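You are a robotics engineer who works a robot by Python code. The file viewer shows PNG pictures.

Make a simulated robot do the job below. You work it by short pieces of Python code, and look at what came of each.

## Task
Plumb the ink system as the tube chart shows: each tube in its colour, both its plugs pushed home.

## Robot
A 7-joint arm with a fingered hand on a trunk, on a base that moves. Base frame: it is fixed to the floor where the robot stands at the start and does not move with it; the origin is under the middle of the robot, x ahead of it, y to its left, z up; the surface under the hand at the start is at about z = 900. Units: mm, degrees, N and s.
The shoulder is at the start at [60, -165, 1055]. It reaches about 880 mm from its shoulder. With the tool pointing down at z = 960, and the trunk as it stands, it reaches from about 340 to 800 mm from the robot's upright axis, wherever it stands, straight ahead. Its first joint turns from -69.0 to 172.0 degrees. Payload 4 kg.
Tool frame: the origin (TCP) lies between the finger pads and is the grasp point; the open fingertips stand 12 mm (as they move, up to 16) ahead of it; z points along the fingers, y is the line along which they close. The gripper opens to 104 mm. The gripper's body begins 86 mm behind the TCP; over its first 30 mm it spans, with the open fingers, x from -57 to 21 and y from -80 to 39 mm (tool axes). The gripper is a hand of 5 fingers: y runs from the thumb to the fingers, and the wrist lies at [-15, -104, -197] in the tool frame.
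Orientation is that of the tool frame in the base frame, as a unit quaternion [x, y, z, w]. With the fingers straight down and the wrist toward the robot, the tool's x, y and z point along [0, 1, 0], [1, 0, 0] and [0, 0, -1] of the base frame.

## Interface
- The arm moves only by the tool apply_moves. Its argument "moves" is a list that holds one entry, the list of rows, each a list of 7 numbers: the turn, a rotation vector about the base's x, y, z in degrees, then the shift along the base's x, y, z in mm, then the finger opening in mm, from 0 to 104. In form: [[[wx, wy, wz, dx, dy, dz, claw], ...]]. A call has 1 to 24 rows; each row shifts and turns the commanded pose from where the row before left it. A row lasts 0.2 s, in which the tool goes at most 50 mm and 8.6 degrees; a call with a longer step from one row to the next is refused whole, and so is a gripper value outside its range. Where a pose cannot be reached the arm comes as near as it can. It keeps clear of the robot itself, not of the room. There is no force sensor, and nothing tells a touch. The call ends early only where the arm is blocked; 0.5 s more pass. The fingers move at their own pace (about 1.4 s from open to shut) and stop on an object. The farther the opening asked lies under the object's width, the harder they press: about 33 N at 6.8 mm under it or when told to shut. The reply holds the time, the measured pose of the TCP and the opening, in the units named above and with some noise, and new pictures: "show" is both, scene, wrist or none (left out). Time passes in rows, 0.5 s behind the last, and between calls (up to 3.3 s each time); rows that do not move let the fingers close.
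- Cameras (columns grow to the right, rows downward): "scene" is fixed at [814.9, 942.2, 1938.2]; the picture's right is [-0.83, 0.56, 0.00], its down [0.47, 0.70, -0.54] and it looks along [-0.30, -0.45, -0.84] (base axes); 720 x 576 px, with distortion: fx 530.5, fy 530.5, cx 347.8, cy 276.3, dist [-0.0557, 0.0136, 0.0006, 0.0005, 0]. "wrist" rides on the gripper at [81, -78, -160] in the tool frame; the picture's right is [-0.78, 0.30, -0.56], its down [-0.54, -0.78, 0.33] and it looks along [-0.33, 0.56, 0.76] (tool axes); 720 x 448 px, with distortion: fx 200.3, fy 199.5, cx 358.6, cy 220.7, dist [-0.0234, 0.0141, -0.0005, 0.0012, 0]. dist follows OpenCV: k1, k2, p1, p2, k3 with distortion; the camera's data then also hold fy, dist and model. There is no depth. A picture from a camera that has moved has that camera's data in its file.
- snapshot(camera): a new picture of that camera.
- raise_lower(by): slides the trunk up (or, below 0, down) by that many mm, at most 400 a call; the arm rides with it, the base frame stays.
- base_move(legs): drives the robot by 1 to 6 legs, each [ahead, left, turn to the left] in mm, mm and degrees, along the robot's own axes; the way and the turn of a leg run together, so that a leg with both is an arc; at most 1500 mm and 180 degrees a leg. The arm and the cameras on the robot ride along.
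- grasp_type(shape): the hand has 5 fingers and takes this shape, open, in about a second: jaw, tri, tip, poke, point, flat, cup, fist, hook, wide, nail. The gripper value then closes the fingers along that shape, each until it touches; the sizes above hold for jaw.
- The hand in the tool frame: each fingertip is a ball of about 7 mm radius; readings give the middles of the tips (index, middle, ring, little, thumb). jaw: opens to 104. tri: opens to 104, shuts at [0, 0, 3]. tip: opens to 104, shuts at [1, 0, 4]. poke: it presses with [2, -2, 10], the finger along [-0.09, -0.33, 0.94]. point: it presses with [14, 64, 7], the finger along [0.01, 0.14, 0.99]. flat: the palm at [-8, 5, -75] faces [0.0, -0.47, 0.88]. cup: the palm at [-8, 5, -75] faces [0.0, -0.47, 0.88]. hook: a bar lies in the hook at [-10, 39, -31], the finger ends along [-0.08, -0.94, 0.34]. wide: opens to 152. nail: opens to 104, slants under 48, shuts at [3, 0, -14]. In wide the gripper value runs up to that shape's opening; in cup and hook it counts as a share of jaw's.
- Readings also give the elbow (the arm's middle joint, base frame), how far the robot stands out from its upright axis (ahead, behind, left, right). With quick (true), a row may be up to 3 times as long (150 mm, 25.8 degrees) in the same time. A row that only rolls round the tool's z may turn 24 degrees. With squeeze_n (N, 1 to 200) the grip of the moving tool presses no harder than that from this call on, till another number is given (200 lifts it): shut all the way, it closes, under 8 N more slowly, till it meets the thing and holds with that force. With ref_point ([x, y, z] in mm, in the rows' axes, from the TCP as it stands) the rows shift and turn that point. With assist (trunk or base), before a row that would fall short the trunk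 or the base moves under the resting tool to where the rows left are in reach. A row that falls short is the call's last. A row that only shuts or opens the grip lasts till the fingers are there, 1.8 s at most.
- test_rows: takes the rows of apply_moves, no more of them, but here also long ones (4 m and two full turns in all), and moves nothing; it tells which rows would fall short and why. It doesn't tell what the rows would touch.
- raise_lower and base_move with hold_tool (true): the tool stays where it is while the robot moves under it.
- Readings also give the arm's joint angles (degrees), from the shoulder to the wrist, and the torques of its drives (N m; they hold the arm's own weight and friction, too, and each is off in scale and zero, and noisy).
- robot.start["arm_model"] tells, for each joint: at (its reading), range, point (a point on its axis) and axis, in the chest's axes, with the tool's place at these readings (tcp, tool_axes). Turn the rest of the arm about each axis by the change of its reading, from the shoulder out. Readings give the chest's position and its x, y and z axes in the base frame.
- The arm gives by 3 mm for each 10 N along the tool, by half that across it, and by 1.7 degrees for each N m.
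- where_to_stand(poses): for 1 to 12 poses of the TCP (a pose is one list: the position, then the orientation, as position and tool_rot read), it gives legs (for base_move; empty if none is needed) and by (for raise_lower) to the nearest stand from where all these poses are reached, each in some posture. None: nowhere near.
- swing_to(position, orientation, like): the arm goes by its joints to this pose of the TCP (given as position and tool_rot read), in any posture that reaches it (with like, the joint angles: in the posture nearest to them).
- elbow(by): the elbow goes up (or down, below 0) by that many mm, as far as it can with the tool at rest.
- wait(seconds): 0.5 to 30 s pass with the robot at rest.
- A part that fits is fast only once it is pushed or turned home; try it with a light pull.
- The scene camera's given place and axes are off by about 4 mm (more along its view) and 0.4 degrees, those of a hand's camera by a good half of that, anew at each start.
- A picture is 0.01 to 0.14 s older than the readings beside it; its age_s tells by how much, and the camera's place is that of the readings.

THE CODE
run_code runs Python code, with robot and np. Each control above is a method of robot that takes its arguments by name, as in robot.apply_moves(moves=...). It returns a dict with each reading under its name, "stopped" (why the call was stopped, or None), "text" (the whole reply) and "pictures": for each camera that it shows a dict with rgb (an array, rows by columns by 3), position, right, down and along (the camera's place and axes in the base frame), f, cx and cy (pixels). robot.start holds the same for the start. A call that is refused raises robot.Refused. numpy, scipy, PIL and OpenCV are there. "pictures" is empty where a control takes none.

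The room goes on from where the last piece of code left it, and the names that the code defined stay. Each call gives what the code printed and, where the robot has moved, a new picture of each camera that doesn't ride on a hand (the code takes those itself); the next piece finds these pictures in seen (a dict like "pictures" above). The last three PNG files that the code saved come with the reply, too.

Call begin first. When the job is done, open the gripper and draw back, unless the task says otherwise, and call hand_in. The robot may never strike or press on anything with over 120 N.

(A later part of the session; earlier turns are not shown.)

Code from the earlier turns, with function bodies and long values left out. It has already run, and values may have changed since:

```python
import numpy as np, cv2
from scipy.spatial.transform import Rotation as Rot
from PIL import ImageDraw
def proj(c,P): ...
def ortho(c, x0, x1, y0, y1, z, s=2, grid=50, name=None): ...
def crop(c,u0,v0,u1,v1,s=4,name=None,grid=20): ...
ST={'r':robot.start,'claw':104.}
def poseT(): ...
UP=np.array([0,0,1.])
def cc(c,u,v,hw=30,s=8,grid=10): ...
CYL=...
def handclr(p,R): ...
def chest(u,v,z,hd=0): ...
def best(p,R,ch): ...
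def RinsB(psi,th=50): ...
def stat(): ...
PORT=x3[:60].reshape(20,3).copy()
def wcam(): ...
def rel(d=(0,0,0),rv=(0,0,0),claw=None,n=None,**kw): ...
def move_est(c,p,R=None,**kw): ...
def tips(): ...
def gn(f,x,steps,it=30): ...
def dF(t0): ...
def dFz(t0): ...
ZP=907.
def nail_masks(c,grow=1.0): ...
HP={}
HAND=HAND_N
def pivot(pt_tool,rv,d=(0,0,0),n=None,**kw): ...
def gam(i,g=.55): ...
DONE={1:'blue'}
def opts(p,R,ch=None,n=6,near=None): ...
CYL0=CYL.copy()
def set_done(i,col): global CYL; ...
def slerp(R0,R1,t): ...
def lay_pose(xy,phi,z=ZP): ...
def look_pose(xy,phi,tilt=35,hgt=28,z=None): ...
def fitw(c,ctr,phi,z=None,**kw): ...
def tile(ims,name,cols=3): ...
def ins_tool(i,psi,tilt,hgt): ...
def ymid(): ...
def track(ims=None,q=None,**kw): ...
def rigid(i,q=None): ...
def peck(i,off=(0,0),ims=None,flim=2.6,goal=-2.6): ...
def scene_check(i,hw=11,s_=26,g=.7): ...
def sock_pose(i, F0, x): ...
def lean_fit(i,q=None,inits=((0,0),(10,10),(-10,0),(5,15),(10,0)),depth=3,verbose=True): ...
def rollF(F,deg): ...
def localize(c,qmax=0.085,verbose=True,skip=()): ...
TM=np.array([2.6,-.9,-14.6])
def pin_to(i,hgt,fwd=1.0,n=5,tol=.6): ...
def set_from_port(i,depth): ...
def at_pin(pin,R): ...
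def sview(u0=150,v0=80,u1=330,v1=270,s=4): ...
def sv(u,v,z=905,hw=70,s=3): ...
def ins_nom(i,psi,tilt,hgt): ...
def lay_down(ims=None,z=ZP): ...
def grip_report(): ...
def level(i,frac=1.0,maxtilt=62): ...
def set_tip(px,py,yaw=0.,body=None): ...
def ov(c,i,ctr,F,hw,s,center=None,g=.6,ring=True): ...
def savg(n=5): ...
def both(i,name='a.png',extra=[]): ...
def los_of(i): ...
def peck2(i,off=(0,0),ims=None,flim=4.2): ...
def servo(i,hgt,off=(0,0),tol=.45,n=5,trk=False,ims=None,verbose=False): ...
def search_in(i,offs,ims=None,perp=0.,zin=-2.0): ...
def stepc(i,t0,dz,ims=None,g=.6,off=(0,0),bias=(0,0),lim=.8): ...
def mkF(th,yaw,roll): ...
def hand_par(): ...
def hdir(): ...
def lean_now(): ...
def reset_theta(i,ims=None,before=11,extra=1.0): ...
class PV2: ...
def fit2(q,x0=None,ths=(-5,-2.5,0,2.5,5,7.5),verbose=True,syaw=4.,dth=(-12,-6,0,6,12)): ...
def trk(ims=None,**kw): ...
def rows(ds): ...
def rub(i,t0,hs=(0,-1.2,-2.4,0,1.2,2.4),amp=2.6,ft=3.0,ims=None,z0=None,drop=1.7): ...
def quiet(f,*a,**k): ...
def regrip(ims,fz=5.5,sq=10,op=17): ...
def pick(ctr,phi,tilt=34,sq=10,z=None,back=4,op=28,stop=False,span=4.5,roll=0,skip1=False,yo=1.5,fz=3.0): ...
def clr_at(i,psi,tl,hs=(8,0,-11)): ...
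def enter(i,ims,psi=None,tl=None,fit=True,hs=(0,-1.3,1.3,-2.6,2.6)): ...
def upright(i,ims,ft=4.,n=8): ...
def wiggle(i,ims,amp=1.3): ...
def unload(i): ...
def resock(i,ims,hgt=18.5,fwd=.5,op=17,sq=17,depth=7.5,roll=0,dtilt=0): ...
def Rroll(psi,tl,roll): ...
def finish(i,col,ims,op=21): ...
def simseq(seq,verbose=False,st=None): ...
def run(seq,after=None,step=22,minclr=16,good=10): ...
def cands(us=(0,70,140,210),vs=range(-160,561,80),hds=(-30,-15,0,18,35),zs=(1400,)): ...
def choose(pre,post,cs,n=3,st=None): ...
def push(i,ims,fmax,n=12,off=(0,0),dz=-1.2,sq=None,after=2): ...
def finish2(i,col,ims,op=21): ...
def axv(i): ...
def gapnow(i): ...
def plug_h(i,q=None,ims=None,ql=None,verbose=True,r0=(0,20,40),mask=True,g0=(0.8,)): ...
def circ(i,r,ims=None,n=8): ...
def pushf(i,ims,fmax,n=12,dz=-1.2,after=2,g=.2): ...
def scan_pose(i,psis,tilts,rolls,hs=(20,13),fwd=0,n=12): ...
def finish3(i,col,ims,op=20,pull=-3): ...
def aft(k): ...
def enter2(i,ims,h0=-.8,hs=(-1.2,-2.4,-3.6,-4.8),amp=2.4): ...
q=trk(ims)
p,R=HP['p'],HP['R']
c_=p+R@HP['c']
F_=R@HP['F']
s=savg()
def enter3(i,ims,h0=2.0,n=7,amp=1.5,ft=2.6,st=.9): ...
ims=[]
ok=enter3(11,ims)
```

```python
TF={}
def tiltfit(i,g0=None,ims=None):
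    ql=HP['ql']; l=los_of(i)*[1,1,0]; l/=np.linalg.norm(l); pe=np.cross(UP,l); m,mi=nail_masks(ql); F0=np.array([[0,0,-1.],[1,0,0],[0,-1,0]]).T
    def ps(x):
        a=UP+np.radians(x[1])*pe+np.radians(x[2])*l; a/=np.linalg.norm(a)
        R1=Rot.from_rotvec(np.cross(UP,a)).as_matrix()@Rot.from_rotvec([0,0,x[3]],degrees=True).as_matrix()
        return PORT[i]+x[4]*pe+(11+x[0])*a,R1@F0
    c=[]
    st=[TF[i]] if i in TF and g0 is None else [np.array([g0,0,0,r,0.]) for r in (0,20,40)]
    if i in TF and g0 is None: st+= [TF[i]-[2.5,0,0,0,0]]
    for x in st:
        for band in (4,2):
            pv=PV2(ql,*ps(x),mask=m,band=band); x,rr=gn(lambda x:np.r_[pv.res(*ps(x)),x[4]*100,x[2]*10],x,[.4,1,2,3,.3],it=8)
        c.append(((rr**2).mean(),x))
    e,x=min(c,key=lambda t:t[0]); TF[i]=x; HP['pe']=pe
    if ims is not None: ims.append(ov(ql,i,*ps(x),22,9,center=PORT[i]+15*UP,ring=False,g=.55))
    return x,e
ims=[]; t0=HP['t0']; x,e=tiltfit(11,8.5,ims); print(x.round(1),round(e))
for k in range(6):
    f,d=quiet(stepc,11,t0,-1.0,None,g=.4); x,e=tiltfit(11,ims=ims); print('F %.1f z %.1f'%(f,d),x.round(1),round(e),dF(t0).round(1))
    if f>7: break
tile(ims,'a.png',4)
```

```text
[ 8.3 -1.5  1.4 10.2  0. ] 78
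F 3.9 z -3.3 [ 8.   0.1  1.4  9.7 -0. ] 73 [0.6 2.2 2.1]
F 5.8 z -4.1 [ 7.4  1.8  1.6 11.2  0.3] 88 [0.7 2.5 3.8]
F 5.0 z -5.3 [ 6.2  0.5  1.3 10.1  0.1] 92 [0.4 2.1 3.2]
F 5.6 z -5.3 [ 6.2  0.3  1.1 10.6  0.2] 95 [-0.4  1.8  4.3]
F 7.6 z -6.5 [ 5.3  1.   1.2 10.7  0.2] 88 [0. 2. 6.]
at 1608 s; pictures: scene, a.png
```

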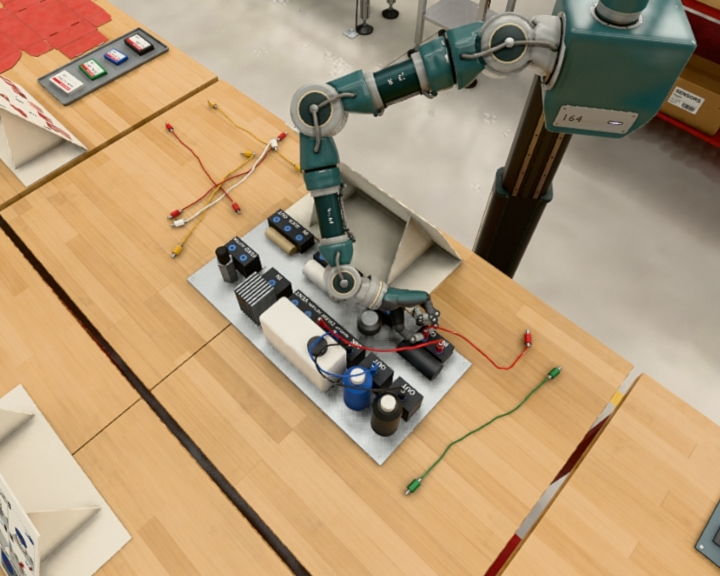

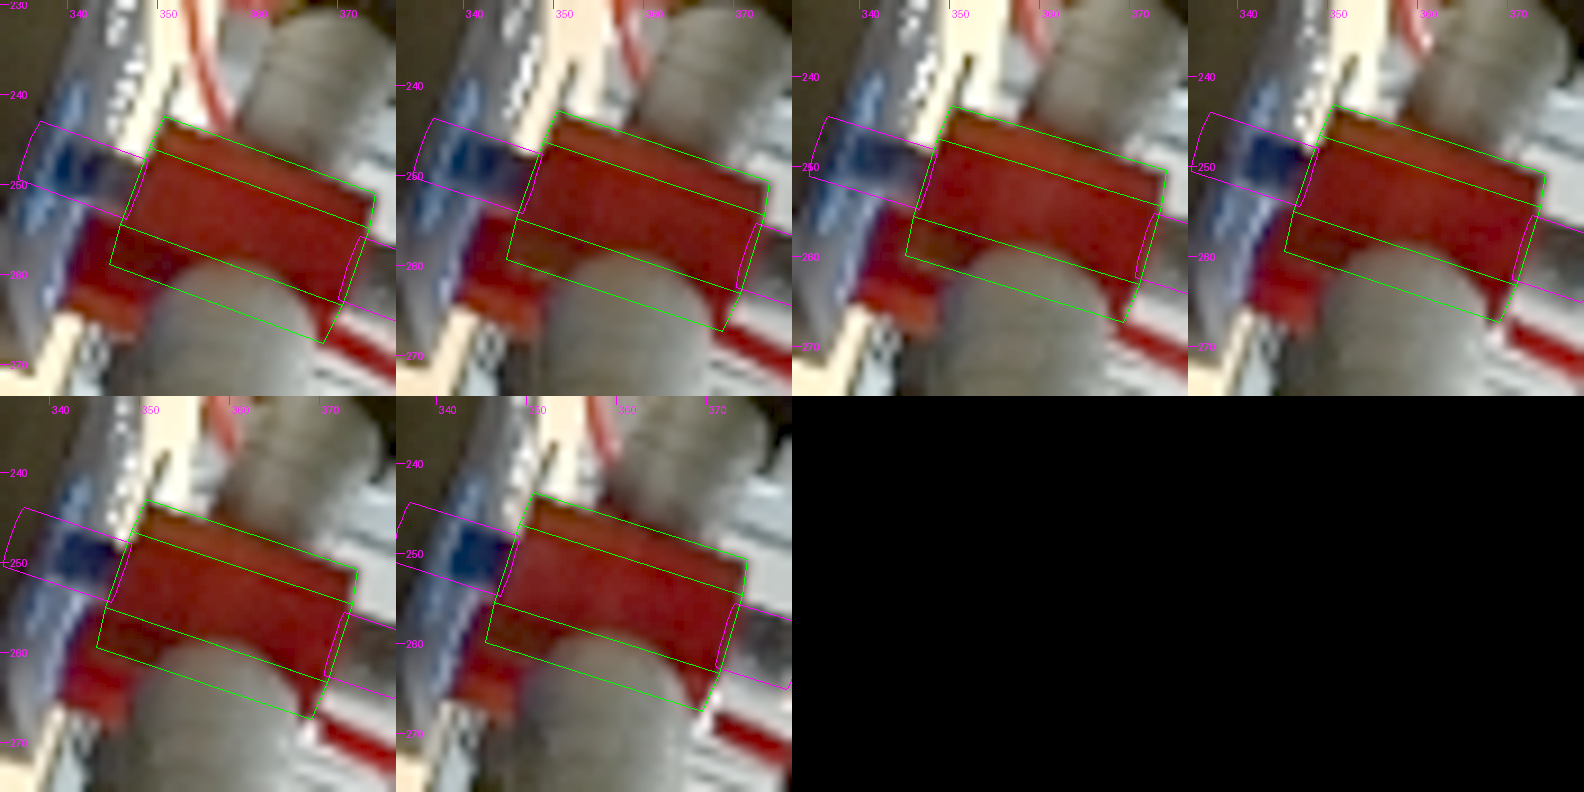

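```python
def pushv(i,ims,fmax,n=14,dz=-1.1,after=2,gt=.22,gf=.15):
    t0=HP['t0']; rigid(i); x,e=tiltfit(i); left=None; F=dF(t0); l=los_of(i)*[1,1,0]; l/=np.linalg.norm(l)
    for k in range(n):
        pe=HP['pe']; m=-np.clip(x[1]*gt,-.9,.9)*pe+np.clip((F@l)*gf,-.6,.6)*l
        rel([m[0],m[1],dz if abs(x[1])<3 else dz*.4]); d=rigid(i)[2]; f=dFz(t0); F=dF(t0); x,e=tiltfit(i,ims=ims); ft=ST['r']['fingertips']
        print('  F %.1f z %.1f gap %.1f tilt %.1f %.1f e %d'%(f,d,x[0],x[1],x[2],e),F.round(1),'op',ST['r']['opening'],'ix',ft[0][0],'th',ft[4][0])
        if left is not None:
            left-=1
            if left<=0 or f>13: break
        elif x[0]<1.5: left=after; print('  HOME')
        if f>fmax or ft[0][0]>7.5 or ST['r']['opening']<4.5: break
    return x[0]
h=hdir(); rel([0,0,2]); pivot(HP['c']-3*HP['F'][:,0],np.cross(UP,h)*5,n=4); rigid(11); print(HP['R'][:,2],handclr(HP['p'],HP['R'])[0][17:].round(),dF(t0).round(1))
HP['t0']=t0; rel(claw=0,squeeze_n=16,n=1)
ims=[]; g=pushv(11,ims,17); tile(ims,'a.png',5)
```

```text
[ 0.17  0.81 -0.56] [45. 51. 67. 55. 33. 19. 49.] [ 0.6  0.5 -0.3]
  F 0.6 z -5.7 gap 5.3 tilt -1.5 -1.1 e 65 [ 0.1 -0.4  0.9] op 8.8 ix 2.9 th 3.9
  F 5.4 z -6.7 gap 5.3 tilt 0.6 -0.1 e 70 [-0.   1.1  4.5] op 8.6 ix 4.2 th 2.9
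  F 4.7 z -6.8 gap 5.2 tilt 0.3 0.1 e 69 [-0.6 -0.5  5.2] op 8.6 ix 4.2 th 2.9
  F 7.0 z -7.1 gap 5.1 tilt 0.1 0.6 e 64 [-0.7 -0.7  7.7] op 8.7 ix 4.2 th 2.9
  F 8.7 z -7.8 gap 4.8 tilt -0.8 0.5 e 72 [-1.   0.5  8.5] op 8.7 ix 2.1 th 2.9
  F 10.2 z -8.6 gap 4.0 tilt -0.4 4.2 e 57 [-0.5 -0.1 10.4] op 8.9 ix 2.1 th 2.9
  F 11.1 z -9.1 gap 3.9 tilt 0.5 0.3 e 61 [-0.6  0.1 11.1] op 8.9 ix 2.1 th 2.9
  F 9.8 z -11.2 gap 1.9 tilt 0.6 0.5 e 59 [-0.7 -0.9 10.7] op 8.9 ix 2.1 th 3.4
  F 9.1 z -12.2 gap 1.3 tilt 1.2 0.8 e 60 [-0.4 -0.6  9.6] op 8.9 ix 2.1 th 3.0
  HOME
  F 9.5 z -13.2 gap -0.2 tilt 0.2 2.3 e 58 [-1.8  0.5  9.5] op 8.9 ix 2.1 th 3.0
  F 11.5 z -13.3 gap -0.3 tilt 0.2 3.0 e 47 [-2.3  0.3 11.7] op 8.5 ix 2.1 th 3.0
at 1617 s; pictures: scene, a.png
```

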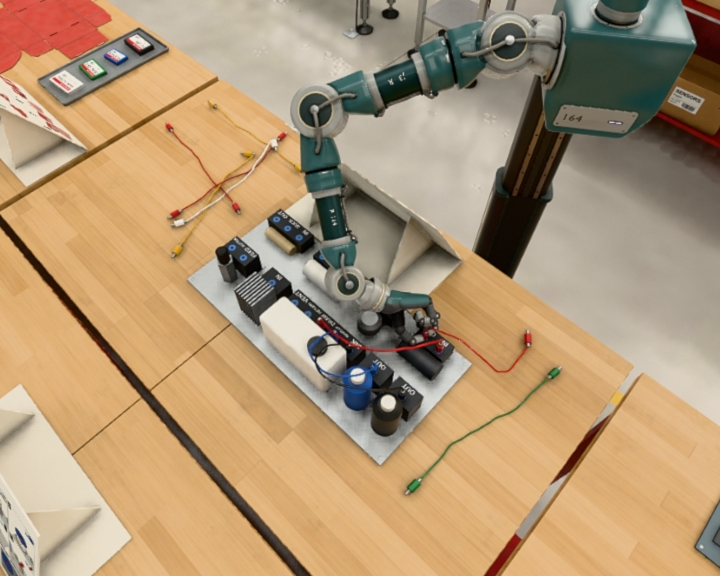

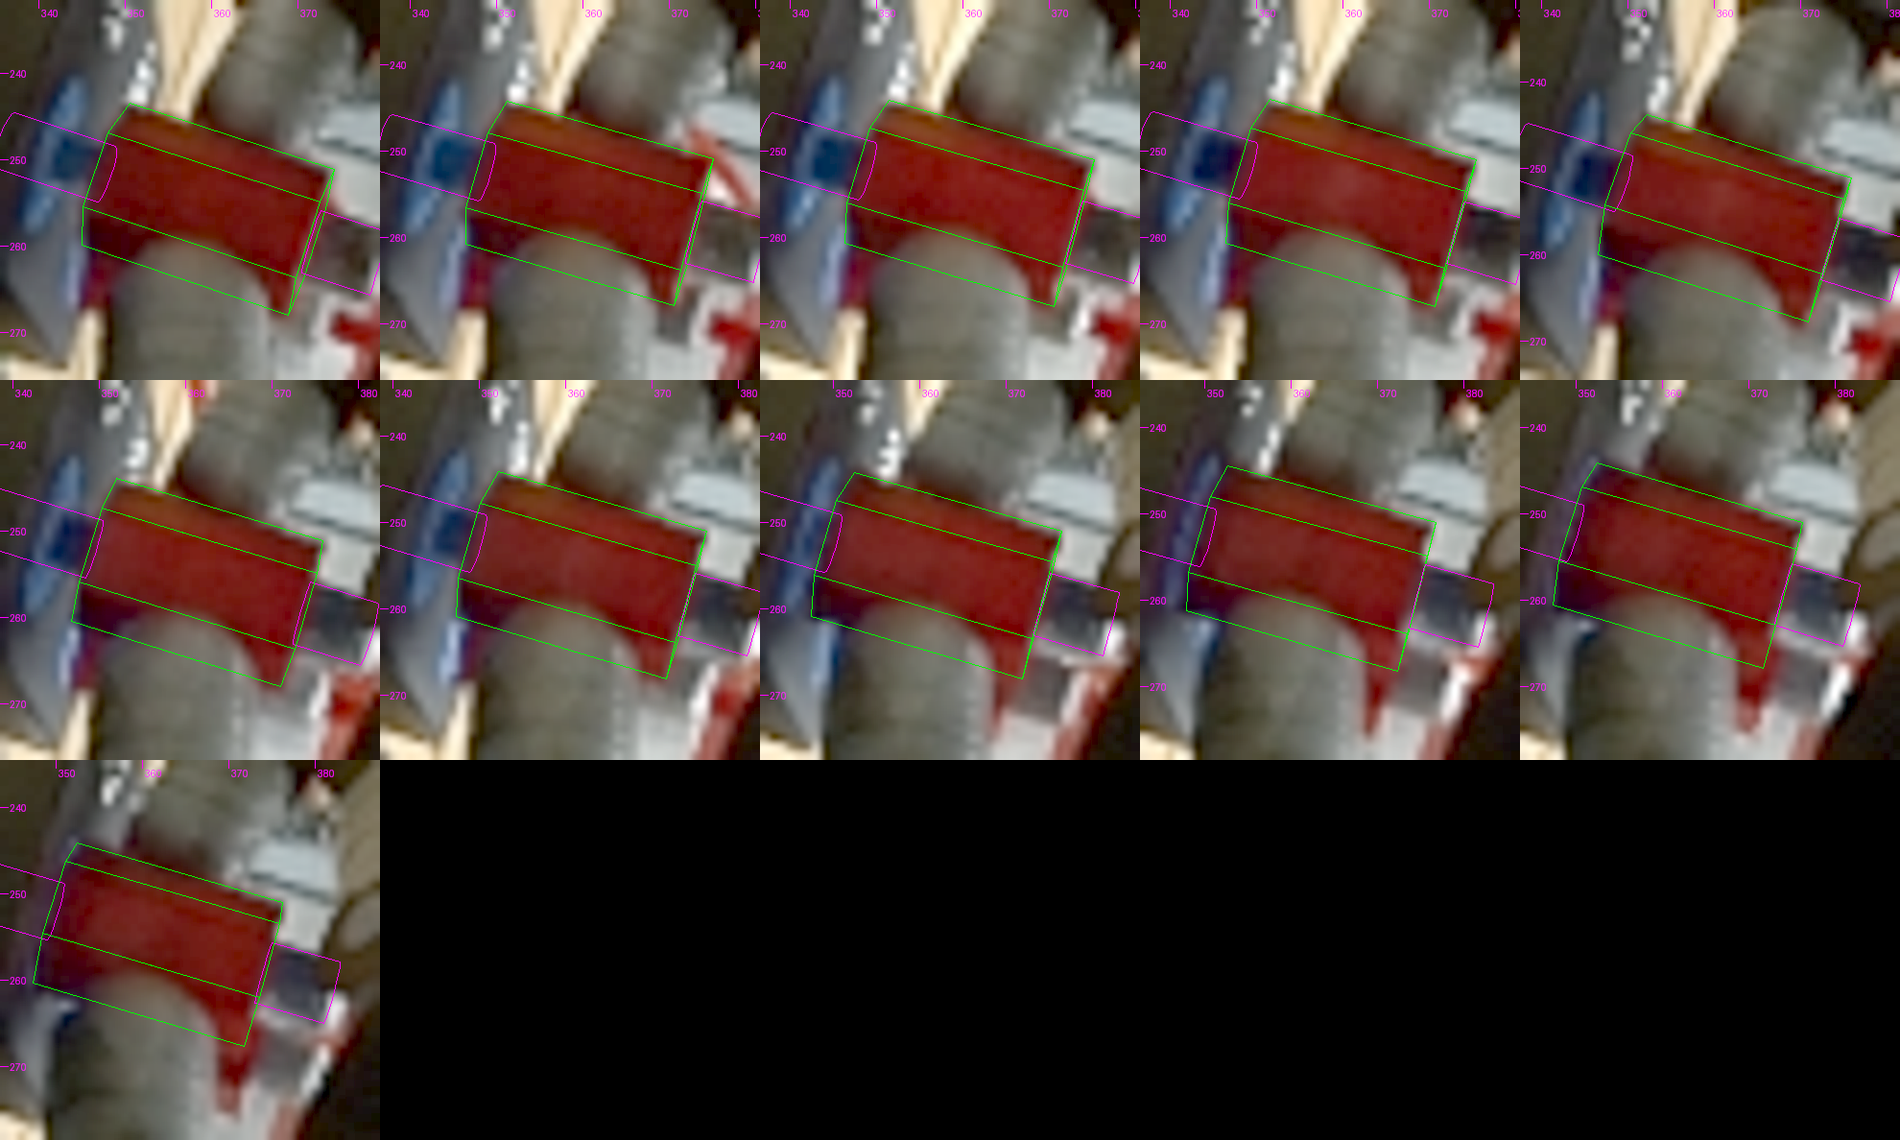

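```python
ims=[]; finish3(11,'red',ims); rel(-hdir()*6+[0,0,4],claw=30); q=wcam(); plug_h(11,q,ims=ims); plug_h(10,q,ims=ims); tile(ims,'a.png',4); stat()
```

```text
unload [8.6, 3.7, 1.6, 0.9, -0.6, -2.0, -6.4]
gap 83 [-0.1, 10.6, 0.2, 0.2]
gap 88 [0.4, 11.4, 0.3, 0.4]
gap 101 [0.5, 71.5, 0.0, 0.2]
t 1624.0 tcp [529.84 523.75 960.3 ] q [ 42.  71. -87.  89. -22.  51. -12.] elb [ 460.  161. 1302.] open 29.3 clr [32. -1.] chest [  72.  472. 1399.]
at 1624 s; pictures: scene, a.png
```

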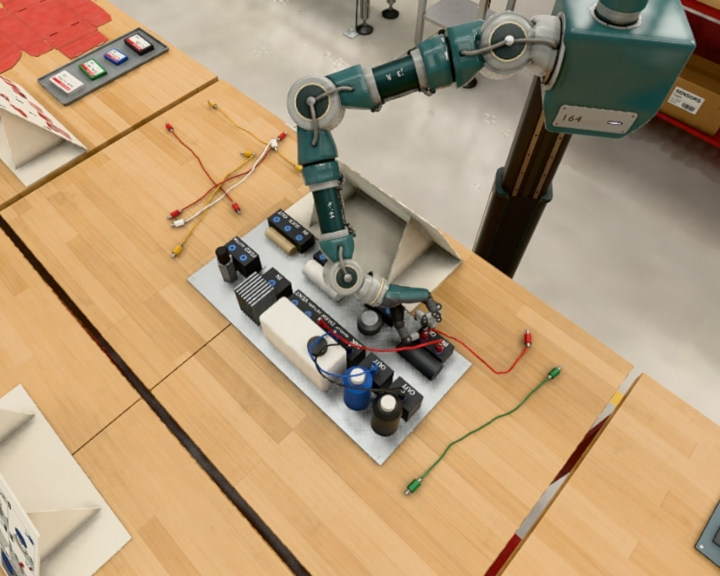

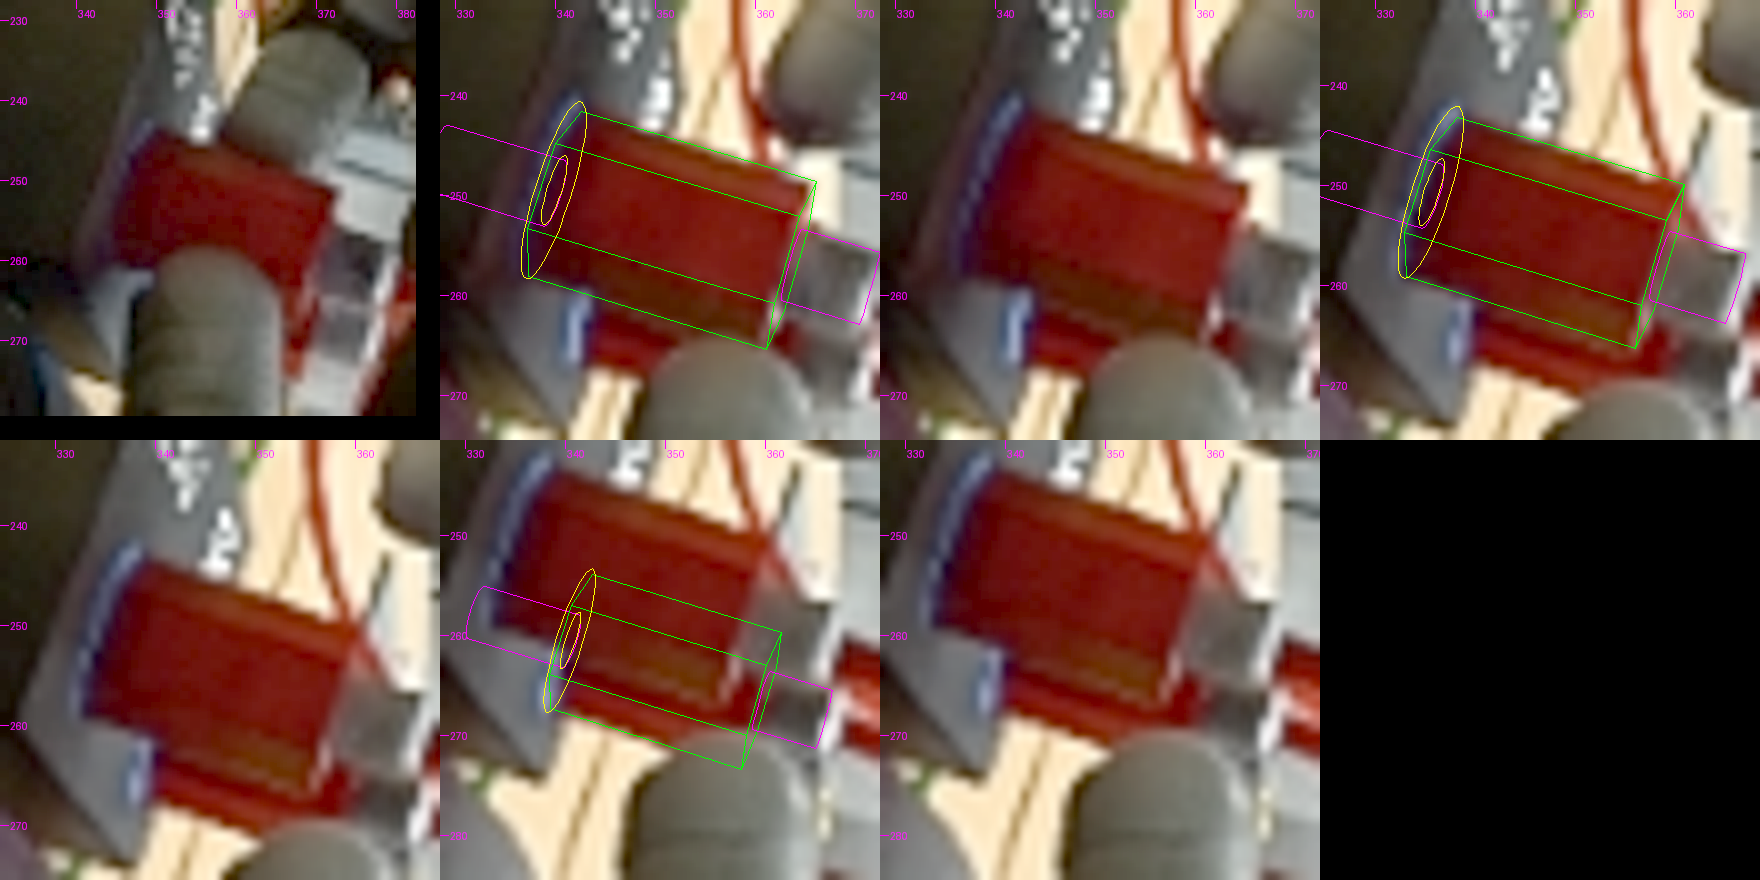

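```python
R0=poseT()[1]; rel(-hdir()*12+[0,0,14])
seq=[at_pin([520,480,1010],RinsB(78,52)),at_pin([520,475,1100],RinsB(80,40)),at_pin([540,520,1160],RinsB(80,30))]
print(simseq(seq,verbose=True)[0]); ok=run(seq)
s=savg(); ortho(s,300,620,480,820,907,3,50,'a.png')
```

```text
[ 520.  480. 1010.] q[ 46.  79. -87.  97. -26.  53.  -4.] clr 66 fing 48 marg 47 j6 53 err 0.0 score 23.4
   [ 520.  475. 1100.] q[ 59.  86. -84. 107. -42.  62.  27.] clr 35 fing 74 marg 37 j6 55 err 0.0 score 17.0
   [ 540.  520. 1160.] q[ 69.  77. -79. 106. -50.  73.  53.] clr 37 fing 149 marg 37 j6 65 err 0.0 score 18.0
17.381575444991046
t 1628.6 tcp [ 543.07  529.05 1149.4 ] q [ 68.  77. -77. 106. -51.  73.  53.] elb [ 469.  152. 1371.] open 29.5 clr [ 74. 180.] chest [  72.  471. 1404.]
at 1629 s; pictures: scene, a.png
```

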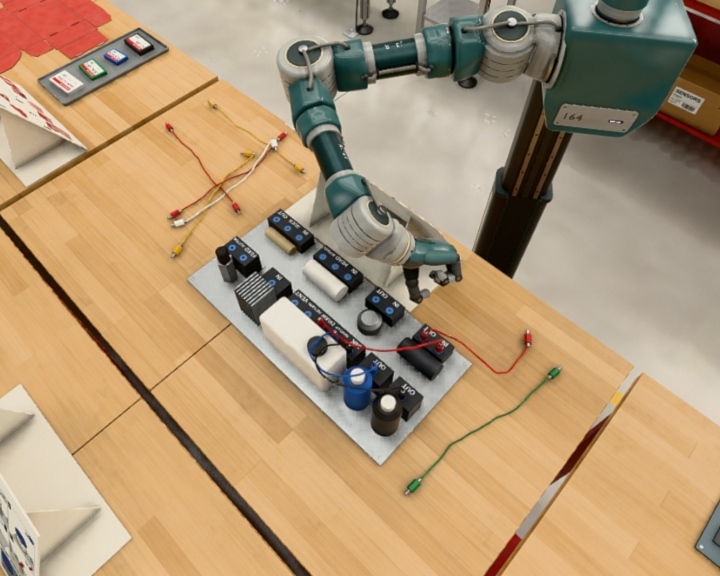

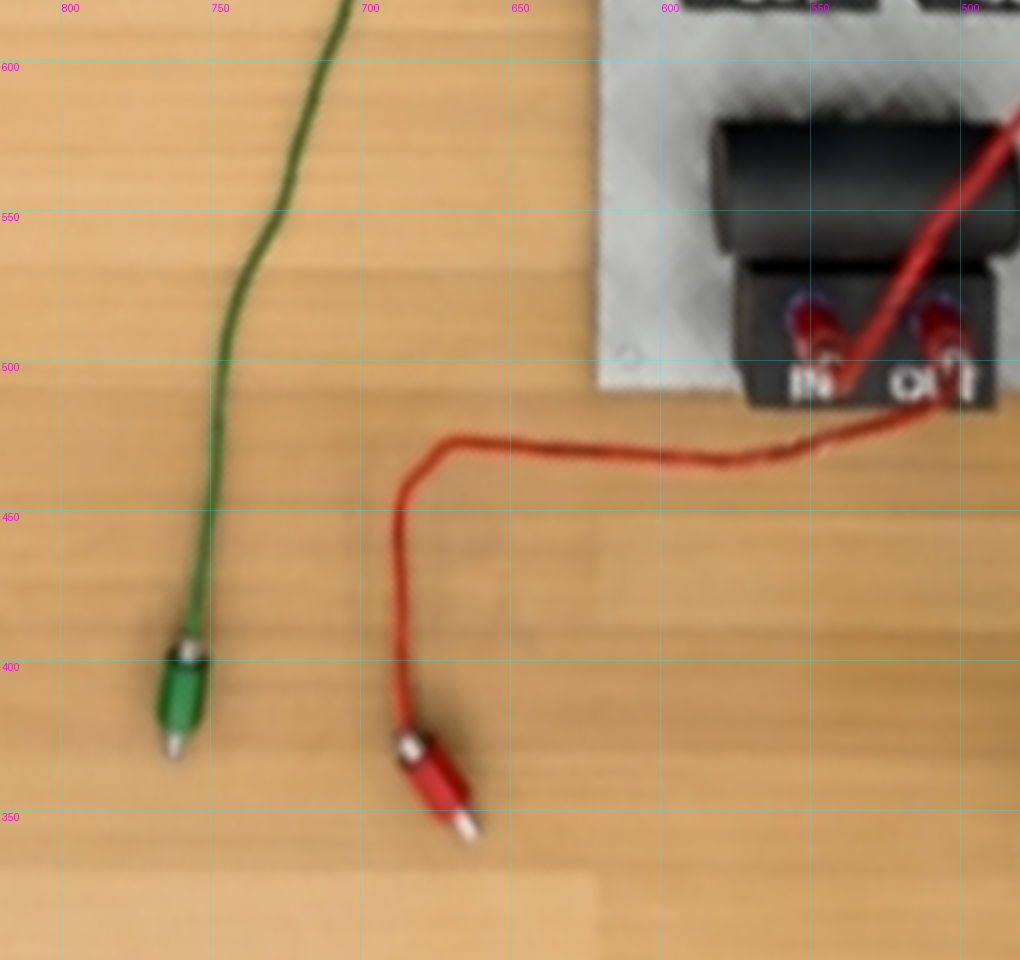

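```python
lp=look_pose([359,674],216,33)
for ch in [(80,555,1400,35),(0,555,1400,35),(0,480,1400,35),(80,555,1300,35),(150,555,1300,35),(0,555,1300,35)]:
    print(ch); opts(*lp,ch=chest(*ch),n=3)
for ps in (70,78,86,94): clr_at(12,ps,55,hs=(-11,))
for ch in [(70,400,1400,35),(140,400,1400,35),(70,480,1400,35),(140,320,1400,35)]:
    print(ch); opts(*ins_nom(12,82,56,-5),ch=chest(*ch),n=3)
```

```text
(80, 555, 1400, 35)
   [  67.   43. -118.   94.  131.  -47.  -63.] [ 541.  409. 1292.] marg 29.0 clr 71.0
   [  67.   43. -118.   94.  -49.   47.  117.] [ 541.  409. 1292.] marg 29.0 clr 71.0
   [  62.   45. -110.   94.  -55.   50.  121.] [ 533.  395. 1275.] marg 37.0 clr 57.0
(0, 555, 1400, 35)
   [  71.   41. -121.   79.  -37.   57.  105.] [ 468.  428. 1305.] marg 26.0 clr 47.0
   [  71.   41. -121.   79.  143.  -57.  -75.] [ 468.  428. 1305.] marg 21.0 clr 47.0
   [  75.   39. -128.   79.  -30.   54.  101.] [ 472.  442. 1319.] marg 19.0 clr 61.0
(0, 480, 1400, 35)
   [  73.   28. -124.   69.  -29.   57.  105.] [ 465.  426. 1302.] marg 23.0 clr 44.0
   [  76.   26. -131.   69.  -22.   56.  101.] [ 466.  438. 1315.] marg 16.0 clr 56.0
   [  70.   30. -118.   69.  -36.   59.  108.] [ 462.  414. 1289.] marg 29.0 clr 32.0
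(80, 555, 1300, 35)
   [  82.   49. -121.  108.  132.  -49.  -53.] [ 552.  383. 1257.] marg 26.0 clr 48.0
   [  82.   49. -121.  108.  -48.   49.  127.] [ 552.  383. 1257.] marg 26.0 clr 48.0
   [  88.   47. -129.  108.  -42.   45.  122.] [ 557.  399. 1278.] marg 18.0 clr 63.0
(150, 555, 1300, 35)
   [  79.   48. -121.  118.  121.  -39.  -40.] [ 623.  393. 1246.] marg 26.0 clr 59.0
   [  79.   48. -121.  118.  -59.   39.  140.] [ 623.  393. 1246.] marg 26.0 clr 59.0
   [  73.   50. -113.  118.  -65.   44.  144.] [ 615.  377. 1224.] marg 26.0 clr 46.0
(0, 555, 1300, 35)
   [  87.   47. -126.   93.  -36.   58.  113.] [ 477.  401. 1277.] marg 21.0 clr 29.0
   [  87.   47. -126.   93.  144.  -58.  -67.] [ 477.  401. 1277.] marg 20.0 clr 29.0
   [  92.   44. -134.   93.  -29.   55.  108.] [ 480.  416. 1295.] marg 13.0 clr 43.0
   70 55 -11 fing [3, 4, 7, 25, 28, 26, 23, 43, 61, 55, 70, 48, -6, 11, 13, 28, 39] rest 13.0 chart 38.0 4
   78 55 -11 fing [3, 4, 8, 25, 26, 26, 23, 43, 61, 55, 70, 48, -6, 11, 13, 26, 37] rest 13.0 chart 36.0 4
   86 55 -11 fing [3, 4, 8, 25, 25, 26, 23, 43, 61, 55, 70, 47, -6, 11, 13, 24, 34] rest 17.0 chart 35.0 4
   94 55 -11 fing [3, 4, 8, 24, 24, 26, 23, 43, 61, 55, 70, 47, -5, 11, 13, 24, 32] rest -4.0 chart 36.0 4
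(70, 400, 1400, 35)
   [  55.   70. -105.   84.  -14.   56.  -20.] [ 479.  104. 1320.] marg 42.0 clr 52.0
   [  65.   69. -120.   84.   -7.   56.  -25.] [ 491.  116. 1333.] marg 27.0 clr 52.0
   [ 44.  71. -90.  84. -21.  58. -16.] [ 467.   94. 1305.] marg 57.0 clr 51.0
(140, 400, 1400, 35)
   [  9.  72. -55.  98. -35.  51.  -8.] [ 490.   55. 1285.] marg 46.0 clr 52.0
   [ 23.  74. -72.  98. -28.  49. -13.] [ 507.   63. 1302.] marg 46.0 clr 52.0
   [ 39.  75. -92.  98. -20.  47. -19.] [ 523.   73. 1317.] marg 46.0 clr 52.0
(70, 480, 1400, 35)
   [  48.   77. -102.   81.  -14.   64.  -27.] [ 457.  152. 1333.] marg 45.0 clr 52.0
   [  63.   75. -121.   81.   -8.   64.  -31.] [ 469.  163. 1345.] marg 26.0 clr 52.0
   [ 32.  77. -81.  81. -20.  66. -22.] [ 443.  142. 1320.] marg 49.0 clr 47.0
(140, 320, 1400, 35)
   [ 42.  66. -89.  98. -27.  41.  -7.] [ 542.   32. 1284.] marg 46.0 clr 52.0
   [ 31.  65. -76.  98. -35.  43.  -1.] [ 526.   22. 1267.] marg 46.0 clr 52.0
   [  53.   65. -103.   98.  -18.   39.  -14.] [ 556.   43. 1301.] marg 44.0 clr 52.0
at 1629 s; pictures: none, as the robot has not moved
```

```python
print(CYL.round()); print(HAND.round()[:24])
for i in (12,13):
    print(i); scan_pose(i,range(50,135,10),(35,45,55),(-6,0),hs=(16,),n=8)
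```

```text
[[ 717.  394.   20. 1016.]
 [ 711.  568.   27. 1000.]
 [ 711.  495.   27. 1000.]
 [ 711.  568.   13. 1026.]
 [ 711.  495.   13. 1026.]
 [ 699.   80.   14. 1013.]
 [ 570.  400.   22.  955.]
 [ 666.  495.    8.  988.]
 [ 665.  390.    8.  989.]
 [ 666.  570.    8.  988.]
 [ 666.  430.    8.  989.]
 [ 530.  556.    8.  965.]
 [ 665.  350.    8.  989.]
 [ 529.  516.    8.  965.]]
[[   2.   13.  -14.    7.]
 [   3.  -14.  -15.    7.]
 [   2.   33.  -20.    8.]
 [   3.   48.  -40.    9.]
 [   4.   34.  -62.   13.]
 [ -12.   33.  -35.    9.]
 [ -10.   10.  -32.    8.]
 [ -28.   28.  -42.    9.]
 [ -43.   24.  -50.    8.]
 [ -40.    4.  -50.    7.]
 [ -43.   22.  -74.   12.]
 [ -20.   28.  -70.   14.]
 [   3.  -36.  -22.    9.]
 [   0.  -36.  -48.   10.]
 [   0.  -34.  -60.   15.]
 [  -3.  -38.  -85.   21.]
 [ -15.    0.  -90.   30.]
 [ -15.  -25. -110.   34.]
 [ -15.  -55. -135.   36.]
 [ -15.  -80. -165.   36.]
 [ -15. -104. -197.   50.]
 [  81.  -78. -160.   10.]
 [  86.  -87. -172.   19.]
 [  45.  -80. -165.   10.]]
12
6.2 130 35 -6 [4, 7, 6, 20, 34, 26, 25, 41, 58, 59, 73, 54, 13, 25, 29, 45, 44] 24.0 37.0
5.6 120 35 -6 [4, 7, 6, 21, 34, 26, 25, 41, 58, 59, 73, 54, 8, 24, 29, 45, 44] 25.0 33.0
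5.3 120 35 0 [5, 6, 10, 26, 38, 29, 27, 44, 60, 60, 75, 57, 6, 21, 25, 42, 44] 16.0 36.0
4.5 130 35 0 [5, 6, 10, 25, 38, 29, 27, 44, 60, 60, 74, 55, 12, 22, 25, 42, 44] 14.0 40.0
4.3 110 35 -6 [4, 7, 7, 23, 34, 26, 25, 41, 58, 59, 73, 54, 4, 24, 29, 45, 45] 31.0 33.0
2.3 100 35 -6 [4, 7, 7, 26, 35, 27, 25, 41, 58, 59, 73, 54, 2, 24, 29, 45, 47] 45.0 35.0
2.2 50 35 -6 [4, 5, 6, 26, 38, 26, 25, 41, 58, 57, 73, 55, 2, 25, 31, 50, 55] 65.0 46.0
2.2 60 35 -6 [4, 4, 7, 28, 38, 26, 25, 41, 58, 58, 73, 55, 2, 24, 30, 48, 54] 63.0 47.0
13
4.5 50 35 0 [5, 6, 10, 30, 41, 29, 27, 44, 56, 50, 72, 58, 12, 33, 39, 54, 55] 68.0 27.0
4.2 50 35 -6 [4, 7, 6, 26, 39, 26, 25, 41, 55, 50, 72, 55, 15, 36, 41, 58, 55] 71.0 25.0
4.0 60 35 0 [5, 6, 10, 31, 41, 29, 27, 44, 58, 51, 73, 58, 13, 33, 38, 54, 55] 68.0 24.0
3.9 70 35 0 [5, 6, 11, 32, 40, 30, 27, 44, 60, 51, 75, 58, 8, 31, 38, 55, 55] 68.0 23.0
3.5 60 35 -6 [4, 7, 7, 28, 38, 26, 25, 41, 58, 51, 73, 55, 15, 36, 41, 58, 55] 71.0 21.0
3.4 50 45 0 [6, 6, 10, 29, 37, 29, 26, 45, 60, 54, 76, 55, 11, 31, 34, 46, 49] 48.0 20.0
3.3 70 45 0 [6, 6, 10, 30, 36, 29, 26, 45, 63, 55, 76, 55, 8, 31, 35, 46, 50] 47.0 20.0
3.3 70 35 -6 [4, 7, 7, 29, 38, 26, 25, 41, 58, 53, 73, 55, 10, 34, 41, 58, 55] 71.0 20.0
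at 1629 s; pictures: none, as the robot has not moved
```

```python
def scan2(i,psis,tl=56,h=14.5,chs=None):
    for ps in psis:
        R=RinsB(ps,tl); p=PORT[i]+h*UP-R@TM; b,c=handclr(p,R)
        o=sorted([(best(p,R,chest(u,v,1400,hd))[0],u,v,hd) for u in (70,140,210) for v in np.clip(PORT[i][1]+np.array([-260,-180,-100,-20,60]),-165,555) for hd in (0,18,35)],reverse=True)[0]
        s,Q,E,cl=best(p,R,chest(o[1],o[2],1400,o[3]))
        print(ps,'fing',b[2:17].min().round(),'@',2+np.argmin(b[2:17]),'rest',b[17:].min().round(),'chart',c.min().round(),'@',np.argmin(c),'| base',np.round(o[1:]),'s',round(s),'arm clr',round(cl),Q.round())
scan2(12,range(20,95,10)); print(); scan2(13,range(20,95,10))
```

```text
20 fing 7.0 @ 12 rest 50.0 chart -12.0 @ 20 | base [140. 161.  18.] s -5 arm clr -10 [  48.   23. -103.  100.  -25.  -42.   20.]
30 fing 2.0 @ 12 rest 48.0 chart 6.0 @ 17 | base [210. 161.  18.] s 7 arm clr 13 [  46.   24. -107.  106.  -28.  -40.   16.]
40 fing -4.0 @ 12 rest 42.0 chart 16.0 @ 17 | base [210. 161.  18.] s 20 arm clr 38 [  49.   26. -107.  105.  -27.  -27.   13.]
50 fing -5.0 @ 12 rest 18.0 chart 23.0 @ 16 | base [210. 161.  18.] s 33 arm clr 64 [  52.   28. -107.  102.  -23.  -14.    7.]
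60 fing -5.0 @ 12 rest 12.0 chart 29.0 @ 16 | base [140. 161.  35.] s 41 arm clr 80 [  54.   47. -103.   98.   35.    6.  -49.]
70 fing -5.0 @ 12 rest 11.0 chart 32.0 @ 4 | base [140. 161.  35.] s 37 arm clr 73 [ 50.  46. -94.  93. -29.  18.   9.]
80 fing -5.0 @ 12 rest 11.0 chart 30.0 @ 4 | base [140. 161.  35.] s 28 arm clr 53 [ 47.  44. -86.  88. -40.  33.  13.]
90 fing -5.0 @ 12 rest 4.0 chart 32.0 @ 4 | base [140. 161.  35.] s 19 arm clr 36 [ 45.  41. -80.  81. -46.  48.  12.]

20 fing 7.0 @ 2 rest 50.0 chart -12.0 @ 20 | base [140. 121.  18.] s -5 arm clr -10 [  48.   23. -103.  100.  -25.  -42.   20.]
30 fing 7.0 @ 2 rest 48.0 chart 8.0 @ 16 | base [210. 121.  18.] s 7 arm clr 13 [  46.   24. -107.  106.  -28.  -40.   16.]
40 fing 7.0 @ 2 rest 42.0 chart 15.0 @ 16 | base [210. 121.  18.] s 20 arm clr 37 [  49.   26. -107.  105.  -27.  -27.   13.]
50 fing 7.0 @ 2 rest 18.0 chart 13.0 @ 4 | base [210. 121.  18.] s 33 arm clr 63 [  47.   29. -101.  102.   -7.  -13.  -12.]
60 fing 8.0 @ 2 rest 12.0 chart 13.0 @ 4 | base [210. 121.  18.] s 41 arm clr 80 [  50.   29. -101.   99.   71.   -6.  -92.]
70 fing 8.0 @ 12 rest 13.0 chart 16.0 @ 3 | base [140. 121.  35.] s 38 arm clr 73 [ 50.  46. -94.  93. -29.  18.   8.]
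80 fing 2.0 @ 12 rest 12.0 chart 13.0 @ 3 | base [140. 121.  35.] s 30 arm clr 58 [ 41.  44. -78.  88. -49.  36.  19.]
90 fing -3.0 @ 12 rest 4.0 chart 14.0 @ 3 | base [140. 121.  35.] s 20 arm clr 37 [ 45.  41. -80.  81. -46.  48.  12.]
at 1629 s; pictures: none, as the robot has not moved
```

```python
qd=localize(wcam(),verbose=False,skip=tuple(DONE)); ims=[]
def circov(c,cx,cy,rz,hw=45,s=5,ctr=None):
    uv=proj(c,np.array([cx,cy,rz[0][1]])); u0=int(np.clip(uv[0]-hw,0,720-2*hw)); v0=int(np.clip(uv[1]-hw,0,c['rgb'].shape[0]-2*hw)); im=gam(crop(c,u0,v0,u0+2*hw,v0+2*hw,s),.7); d=ImageDraw.Draw(im); t=np.arange(40)*np.pi/20
    for (r,z),col in zip(rz,[(255,0,0),(0,255,0),(255,255,0)]): d.polygon([tuple(x) for x in (proj(c,np.c_[cx+r*np.cos(t),cy+r*np.sin(t),z+0*t])-[u0,v0]+.5)*s],outline=col)
    return im
ims.append(circov(qd,570,400,[(15,955),(22,950)],70,4)); ims.append(circov(savg(),570,400,[(15,955),(22,950)],25,11))
Ra=poseT()[1]; seq=[at_pin([500,620,1150],slerp(Ra,lp[1],.4)),('b',80,555,35,1400),at_pin([400,670,1060],slerp(Ra,lp[1],.85)),(lp[0]+[0,0,40],lp[1]),lp]
print(simseq(seq,verbose=True)[0]); tile(ims,'a.png',2)
```

```text
[ 500.  620. 1150.] q[ 74.  57. -83. 100. -57.  72.  95.] clr 89 fing 182 marg 39 j6 72 err 0.0 score 23.5
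   ('b', 80, 555, 35, 1400) q[ 72.  71. -82. 110. -55.  73.  90.] clr 136 fing 0 marg 34 j6 72 err 0.0 score 23.4
   [ 400.  670. 1060.] q[ 66.  56. -93. 109. -62.  62. 127.] clr 101 fing 147 marg 33 j6 62 err 0.0 score 23.4
   [370. 666. 975.] q[ 58.  49. -98. 100. -63.  57. 130.] clr 55 fing 68 marg 38 j6 57 err 0.0 score 23.2
   [370. 666. 935.] q[ 54.  46. -98.  93. -63.  55. 125.] clr 39 fing 28 marg 47 j6 55 err 0.0 score 18.7
19.13682079146211
at 1629 s; pictures: a.png
```

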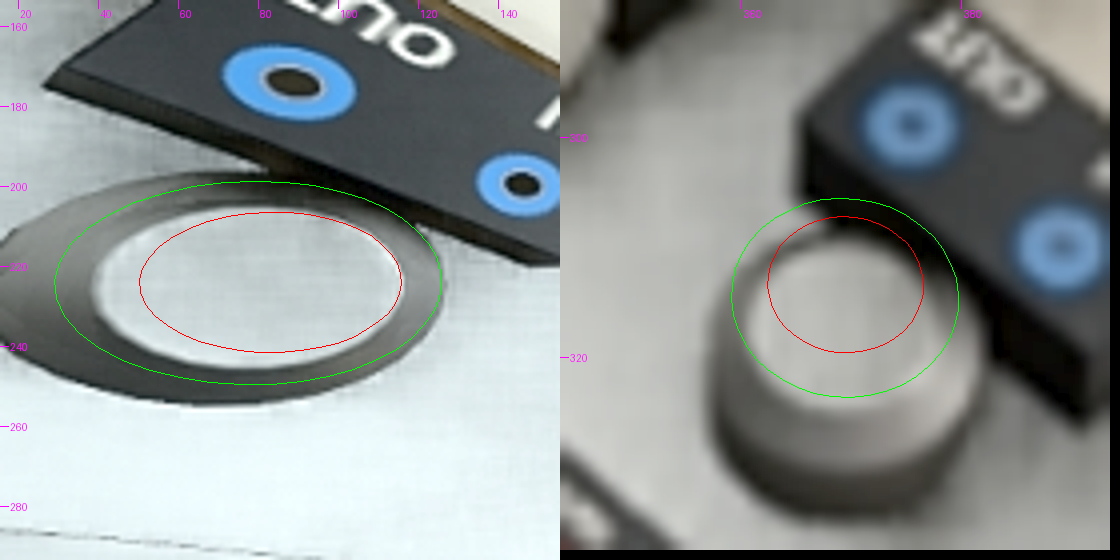

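```python
from scipy.optimize import least_squares
sc_=savg(); t=np.arange(90)*np.pi/45
def ext(c,x):
    u=proj(c,np.c_[x[0]+x[3]*np.cos(t),x[1]+x[3]*np.sin(t),x[2]+0*t]); return np.r_[u.min(0),u.max(0)]
r=least_squares(lambda x:np.r_[(ext(qd,x)-[38,204.5,115.3,245])*.4,ext(sc_,x)-[359.3,308.7,377,324.3]],[570,400,950,17]); print(r.x.round(1),r.fun.round(1))
rel(claw=40,n=1); ok=run(seq)
q=wcam(); tile([cc(q,360,255,60,5)],'a.png',1)
```

```text
[571.1 399.5 942.5  18. ] [-0.5  0.1  0.1  0.3  1.1  0.4  0.2 -0.4]
t 1640.2 tcp [365.79 663.71 920.8 ] q [  56.   46. -101.   95.  -63.   54.  126.] elb [ 522.  381. 1252.] open 40.1 clr [44. 28.] chest [  86.  556. 1398.]
at 1640 s; pictures: scene, a.png
```

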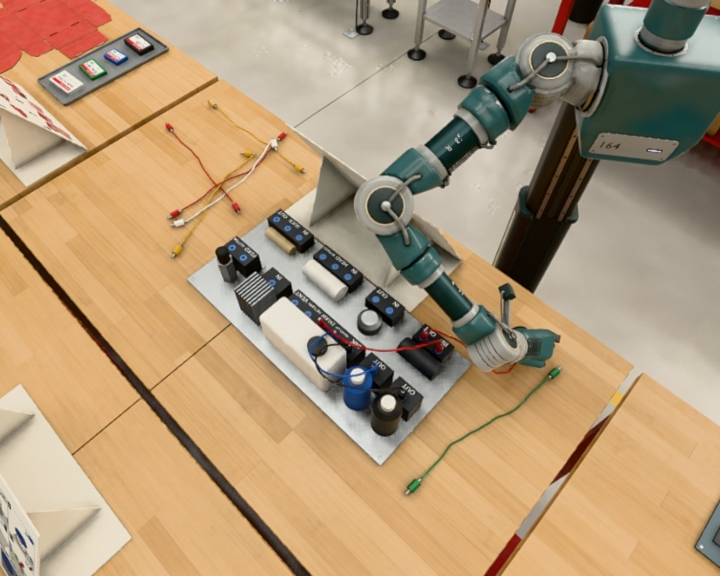

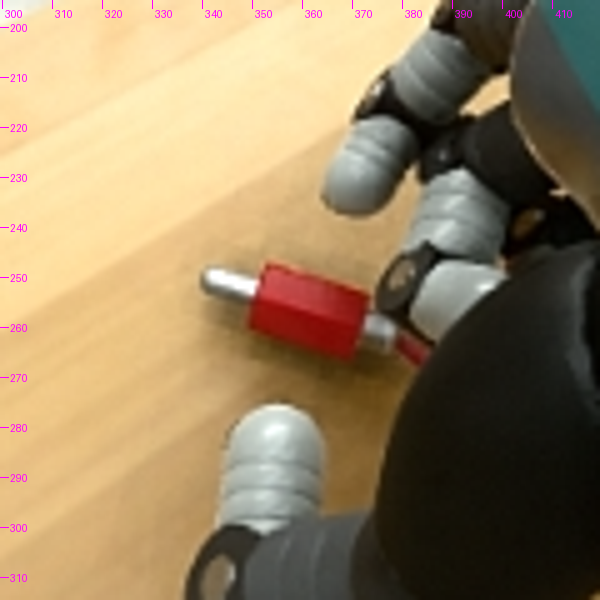

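```python
CYL0[6]=[571,399.5,23,944]; set_done(11,'red')
ok=pick(np.array([359,674,ZP]),216,tilt=33,roll=0,yo=0,fz=4.5,back=3.5); print(ok)
```

```text
fit1 [359.96 674.22 217.54  -5.33] 9.5
fit2 [361.27 672.66 216.55   3.83] 7.9
touch [ 0.6 -0.1  1.9  3.1  4.3  7.2] pin [364.23 677.03 907.46]
fit3 [359.08 673.32 216.98   1.81] 8.6 in tool [  6.81  -0.5  -10.51]
(10.5, [3.6, 10.7, -13.7], [2.1, -13.8, -14.9])
(9.7, [4.0, 11.2, -13.1], [2.1, -13.8, -14.9])
  fit2 [(67, -5.0, 63), (61, -2.5, 63), (56, 0.0, 59), (52, 2.5, 63), (47, 5.0, 72), (43, 7.5, 85)]
  grip: along 5.6 shallow 3.4 theta 56.2 yaw 0.1 off flats 27
     tip [24.22 -1.25  3.96]
True
at 1651 s; pictures: scene, pk.png
```

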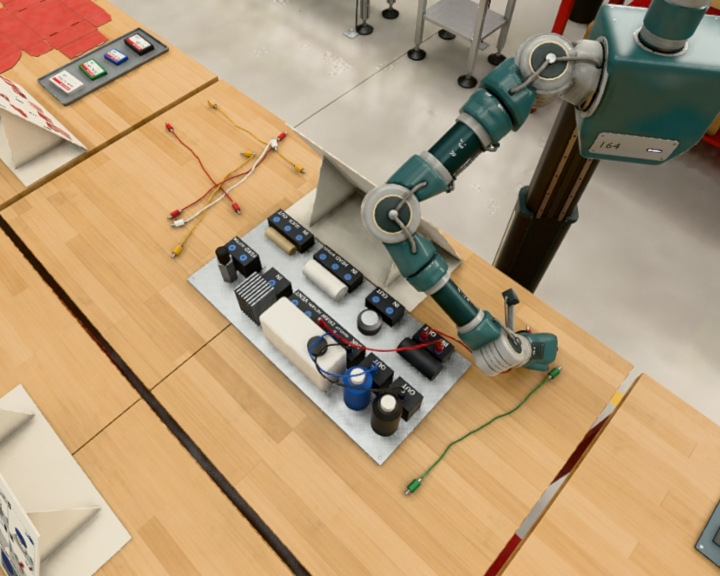

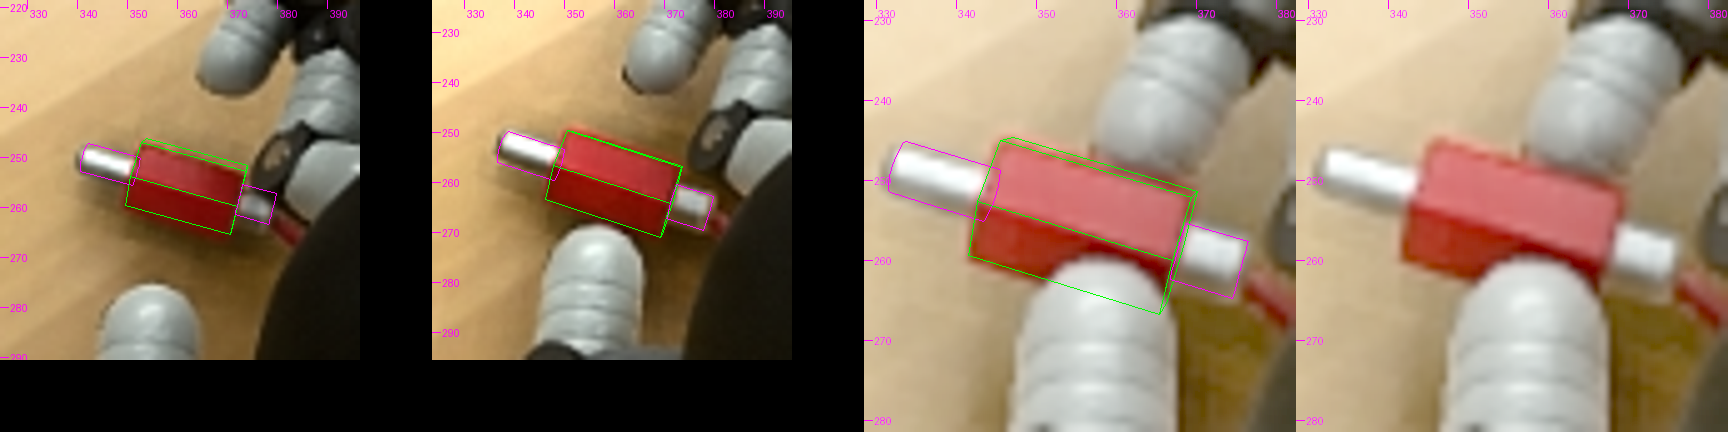

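```python
rel(claw=0,squeeze_n=13,n=1)
Ra=poseT()[1]; Rb=RinsB(78,48)
pre=[at_pin([385,680,1010],Ra),at_pin([470,680,1100],slerp(Ra,Rb,.4)),at_pin([525,620,1140],slerp(Ra,Rb,.6))]
post=[at_pin([535,510,1130],slerp(Ra,Rb,.75)),at_pin([535,435,1060],RinsB(78,42)),ins_tool(12,76,56,26)]
c1=choose(pre,post+[ins_tool(12,76,56,-11)],cands(us=(70,140,200),vs=(240,320,400,480),hds=(18,35)),n=4)
print(simseq(pre+[c1]+post,verbose=True)[0])
```

```text
pre 23.7 [(11.4, (70, 400, 35, 1400)), (11.4, (70, 480, 35, 1400)), (11.3, (140, 240, 35, 1400)), (11.3, (70, 320, 35, 1400))]
   [ 385.  680. 1010.] q[ 64.  49. -99. 101. -61.  59. 132.] clr 50 fing 41 marg 40 j6 55 err 0.0 score 23.2
   [ 470.  680. 1100.] q[ 70.  61. -88. 109. -60.  61. 105.] clr 92 fing 121 marg 35 j6 60 err 0.0 score 23.4
   [ 525.  620. 1140.] q[ 69.  75. -82. 110. -52.  65.  78.] clr 118 fing 160 marg 34 j6 62 err 0.0 score 23.4
   ('b', 70, 400, 35, 1400) q[ 73.  50. -83.  94. -58.  62.  89.] clr 127 fing 0 marg 34 j6 62 err 0.0 score 23.4
   [ 535.  510. 1130.] q[ 65.  70. -79. 105. -52.  60.  65.] clr 63 fing 157 marg 39 j6 60 err 0.0 score 23.3
   [ 535.  435. 1060.] q[ 50.  79. -79. 102. -42.  56.  25.] clr 48 fing 108 marg 39 j6 56 err 0.0 score 23.0
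   [527. 418. 996.] q[ 36.  77. -80.  94. -21.  52. -10.] clr 37 fing 44 marg 45 j6 52 err 0.2 score 17.5
17.998821120309024
at 1652 s; pictures: scene
```

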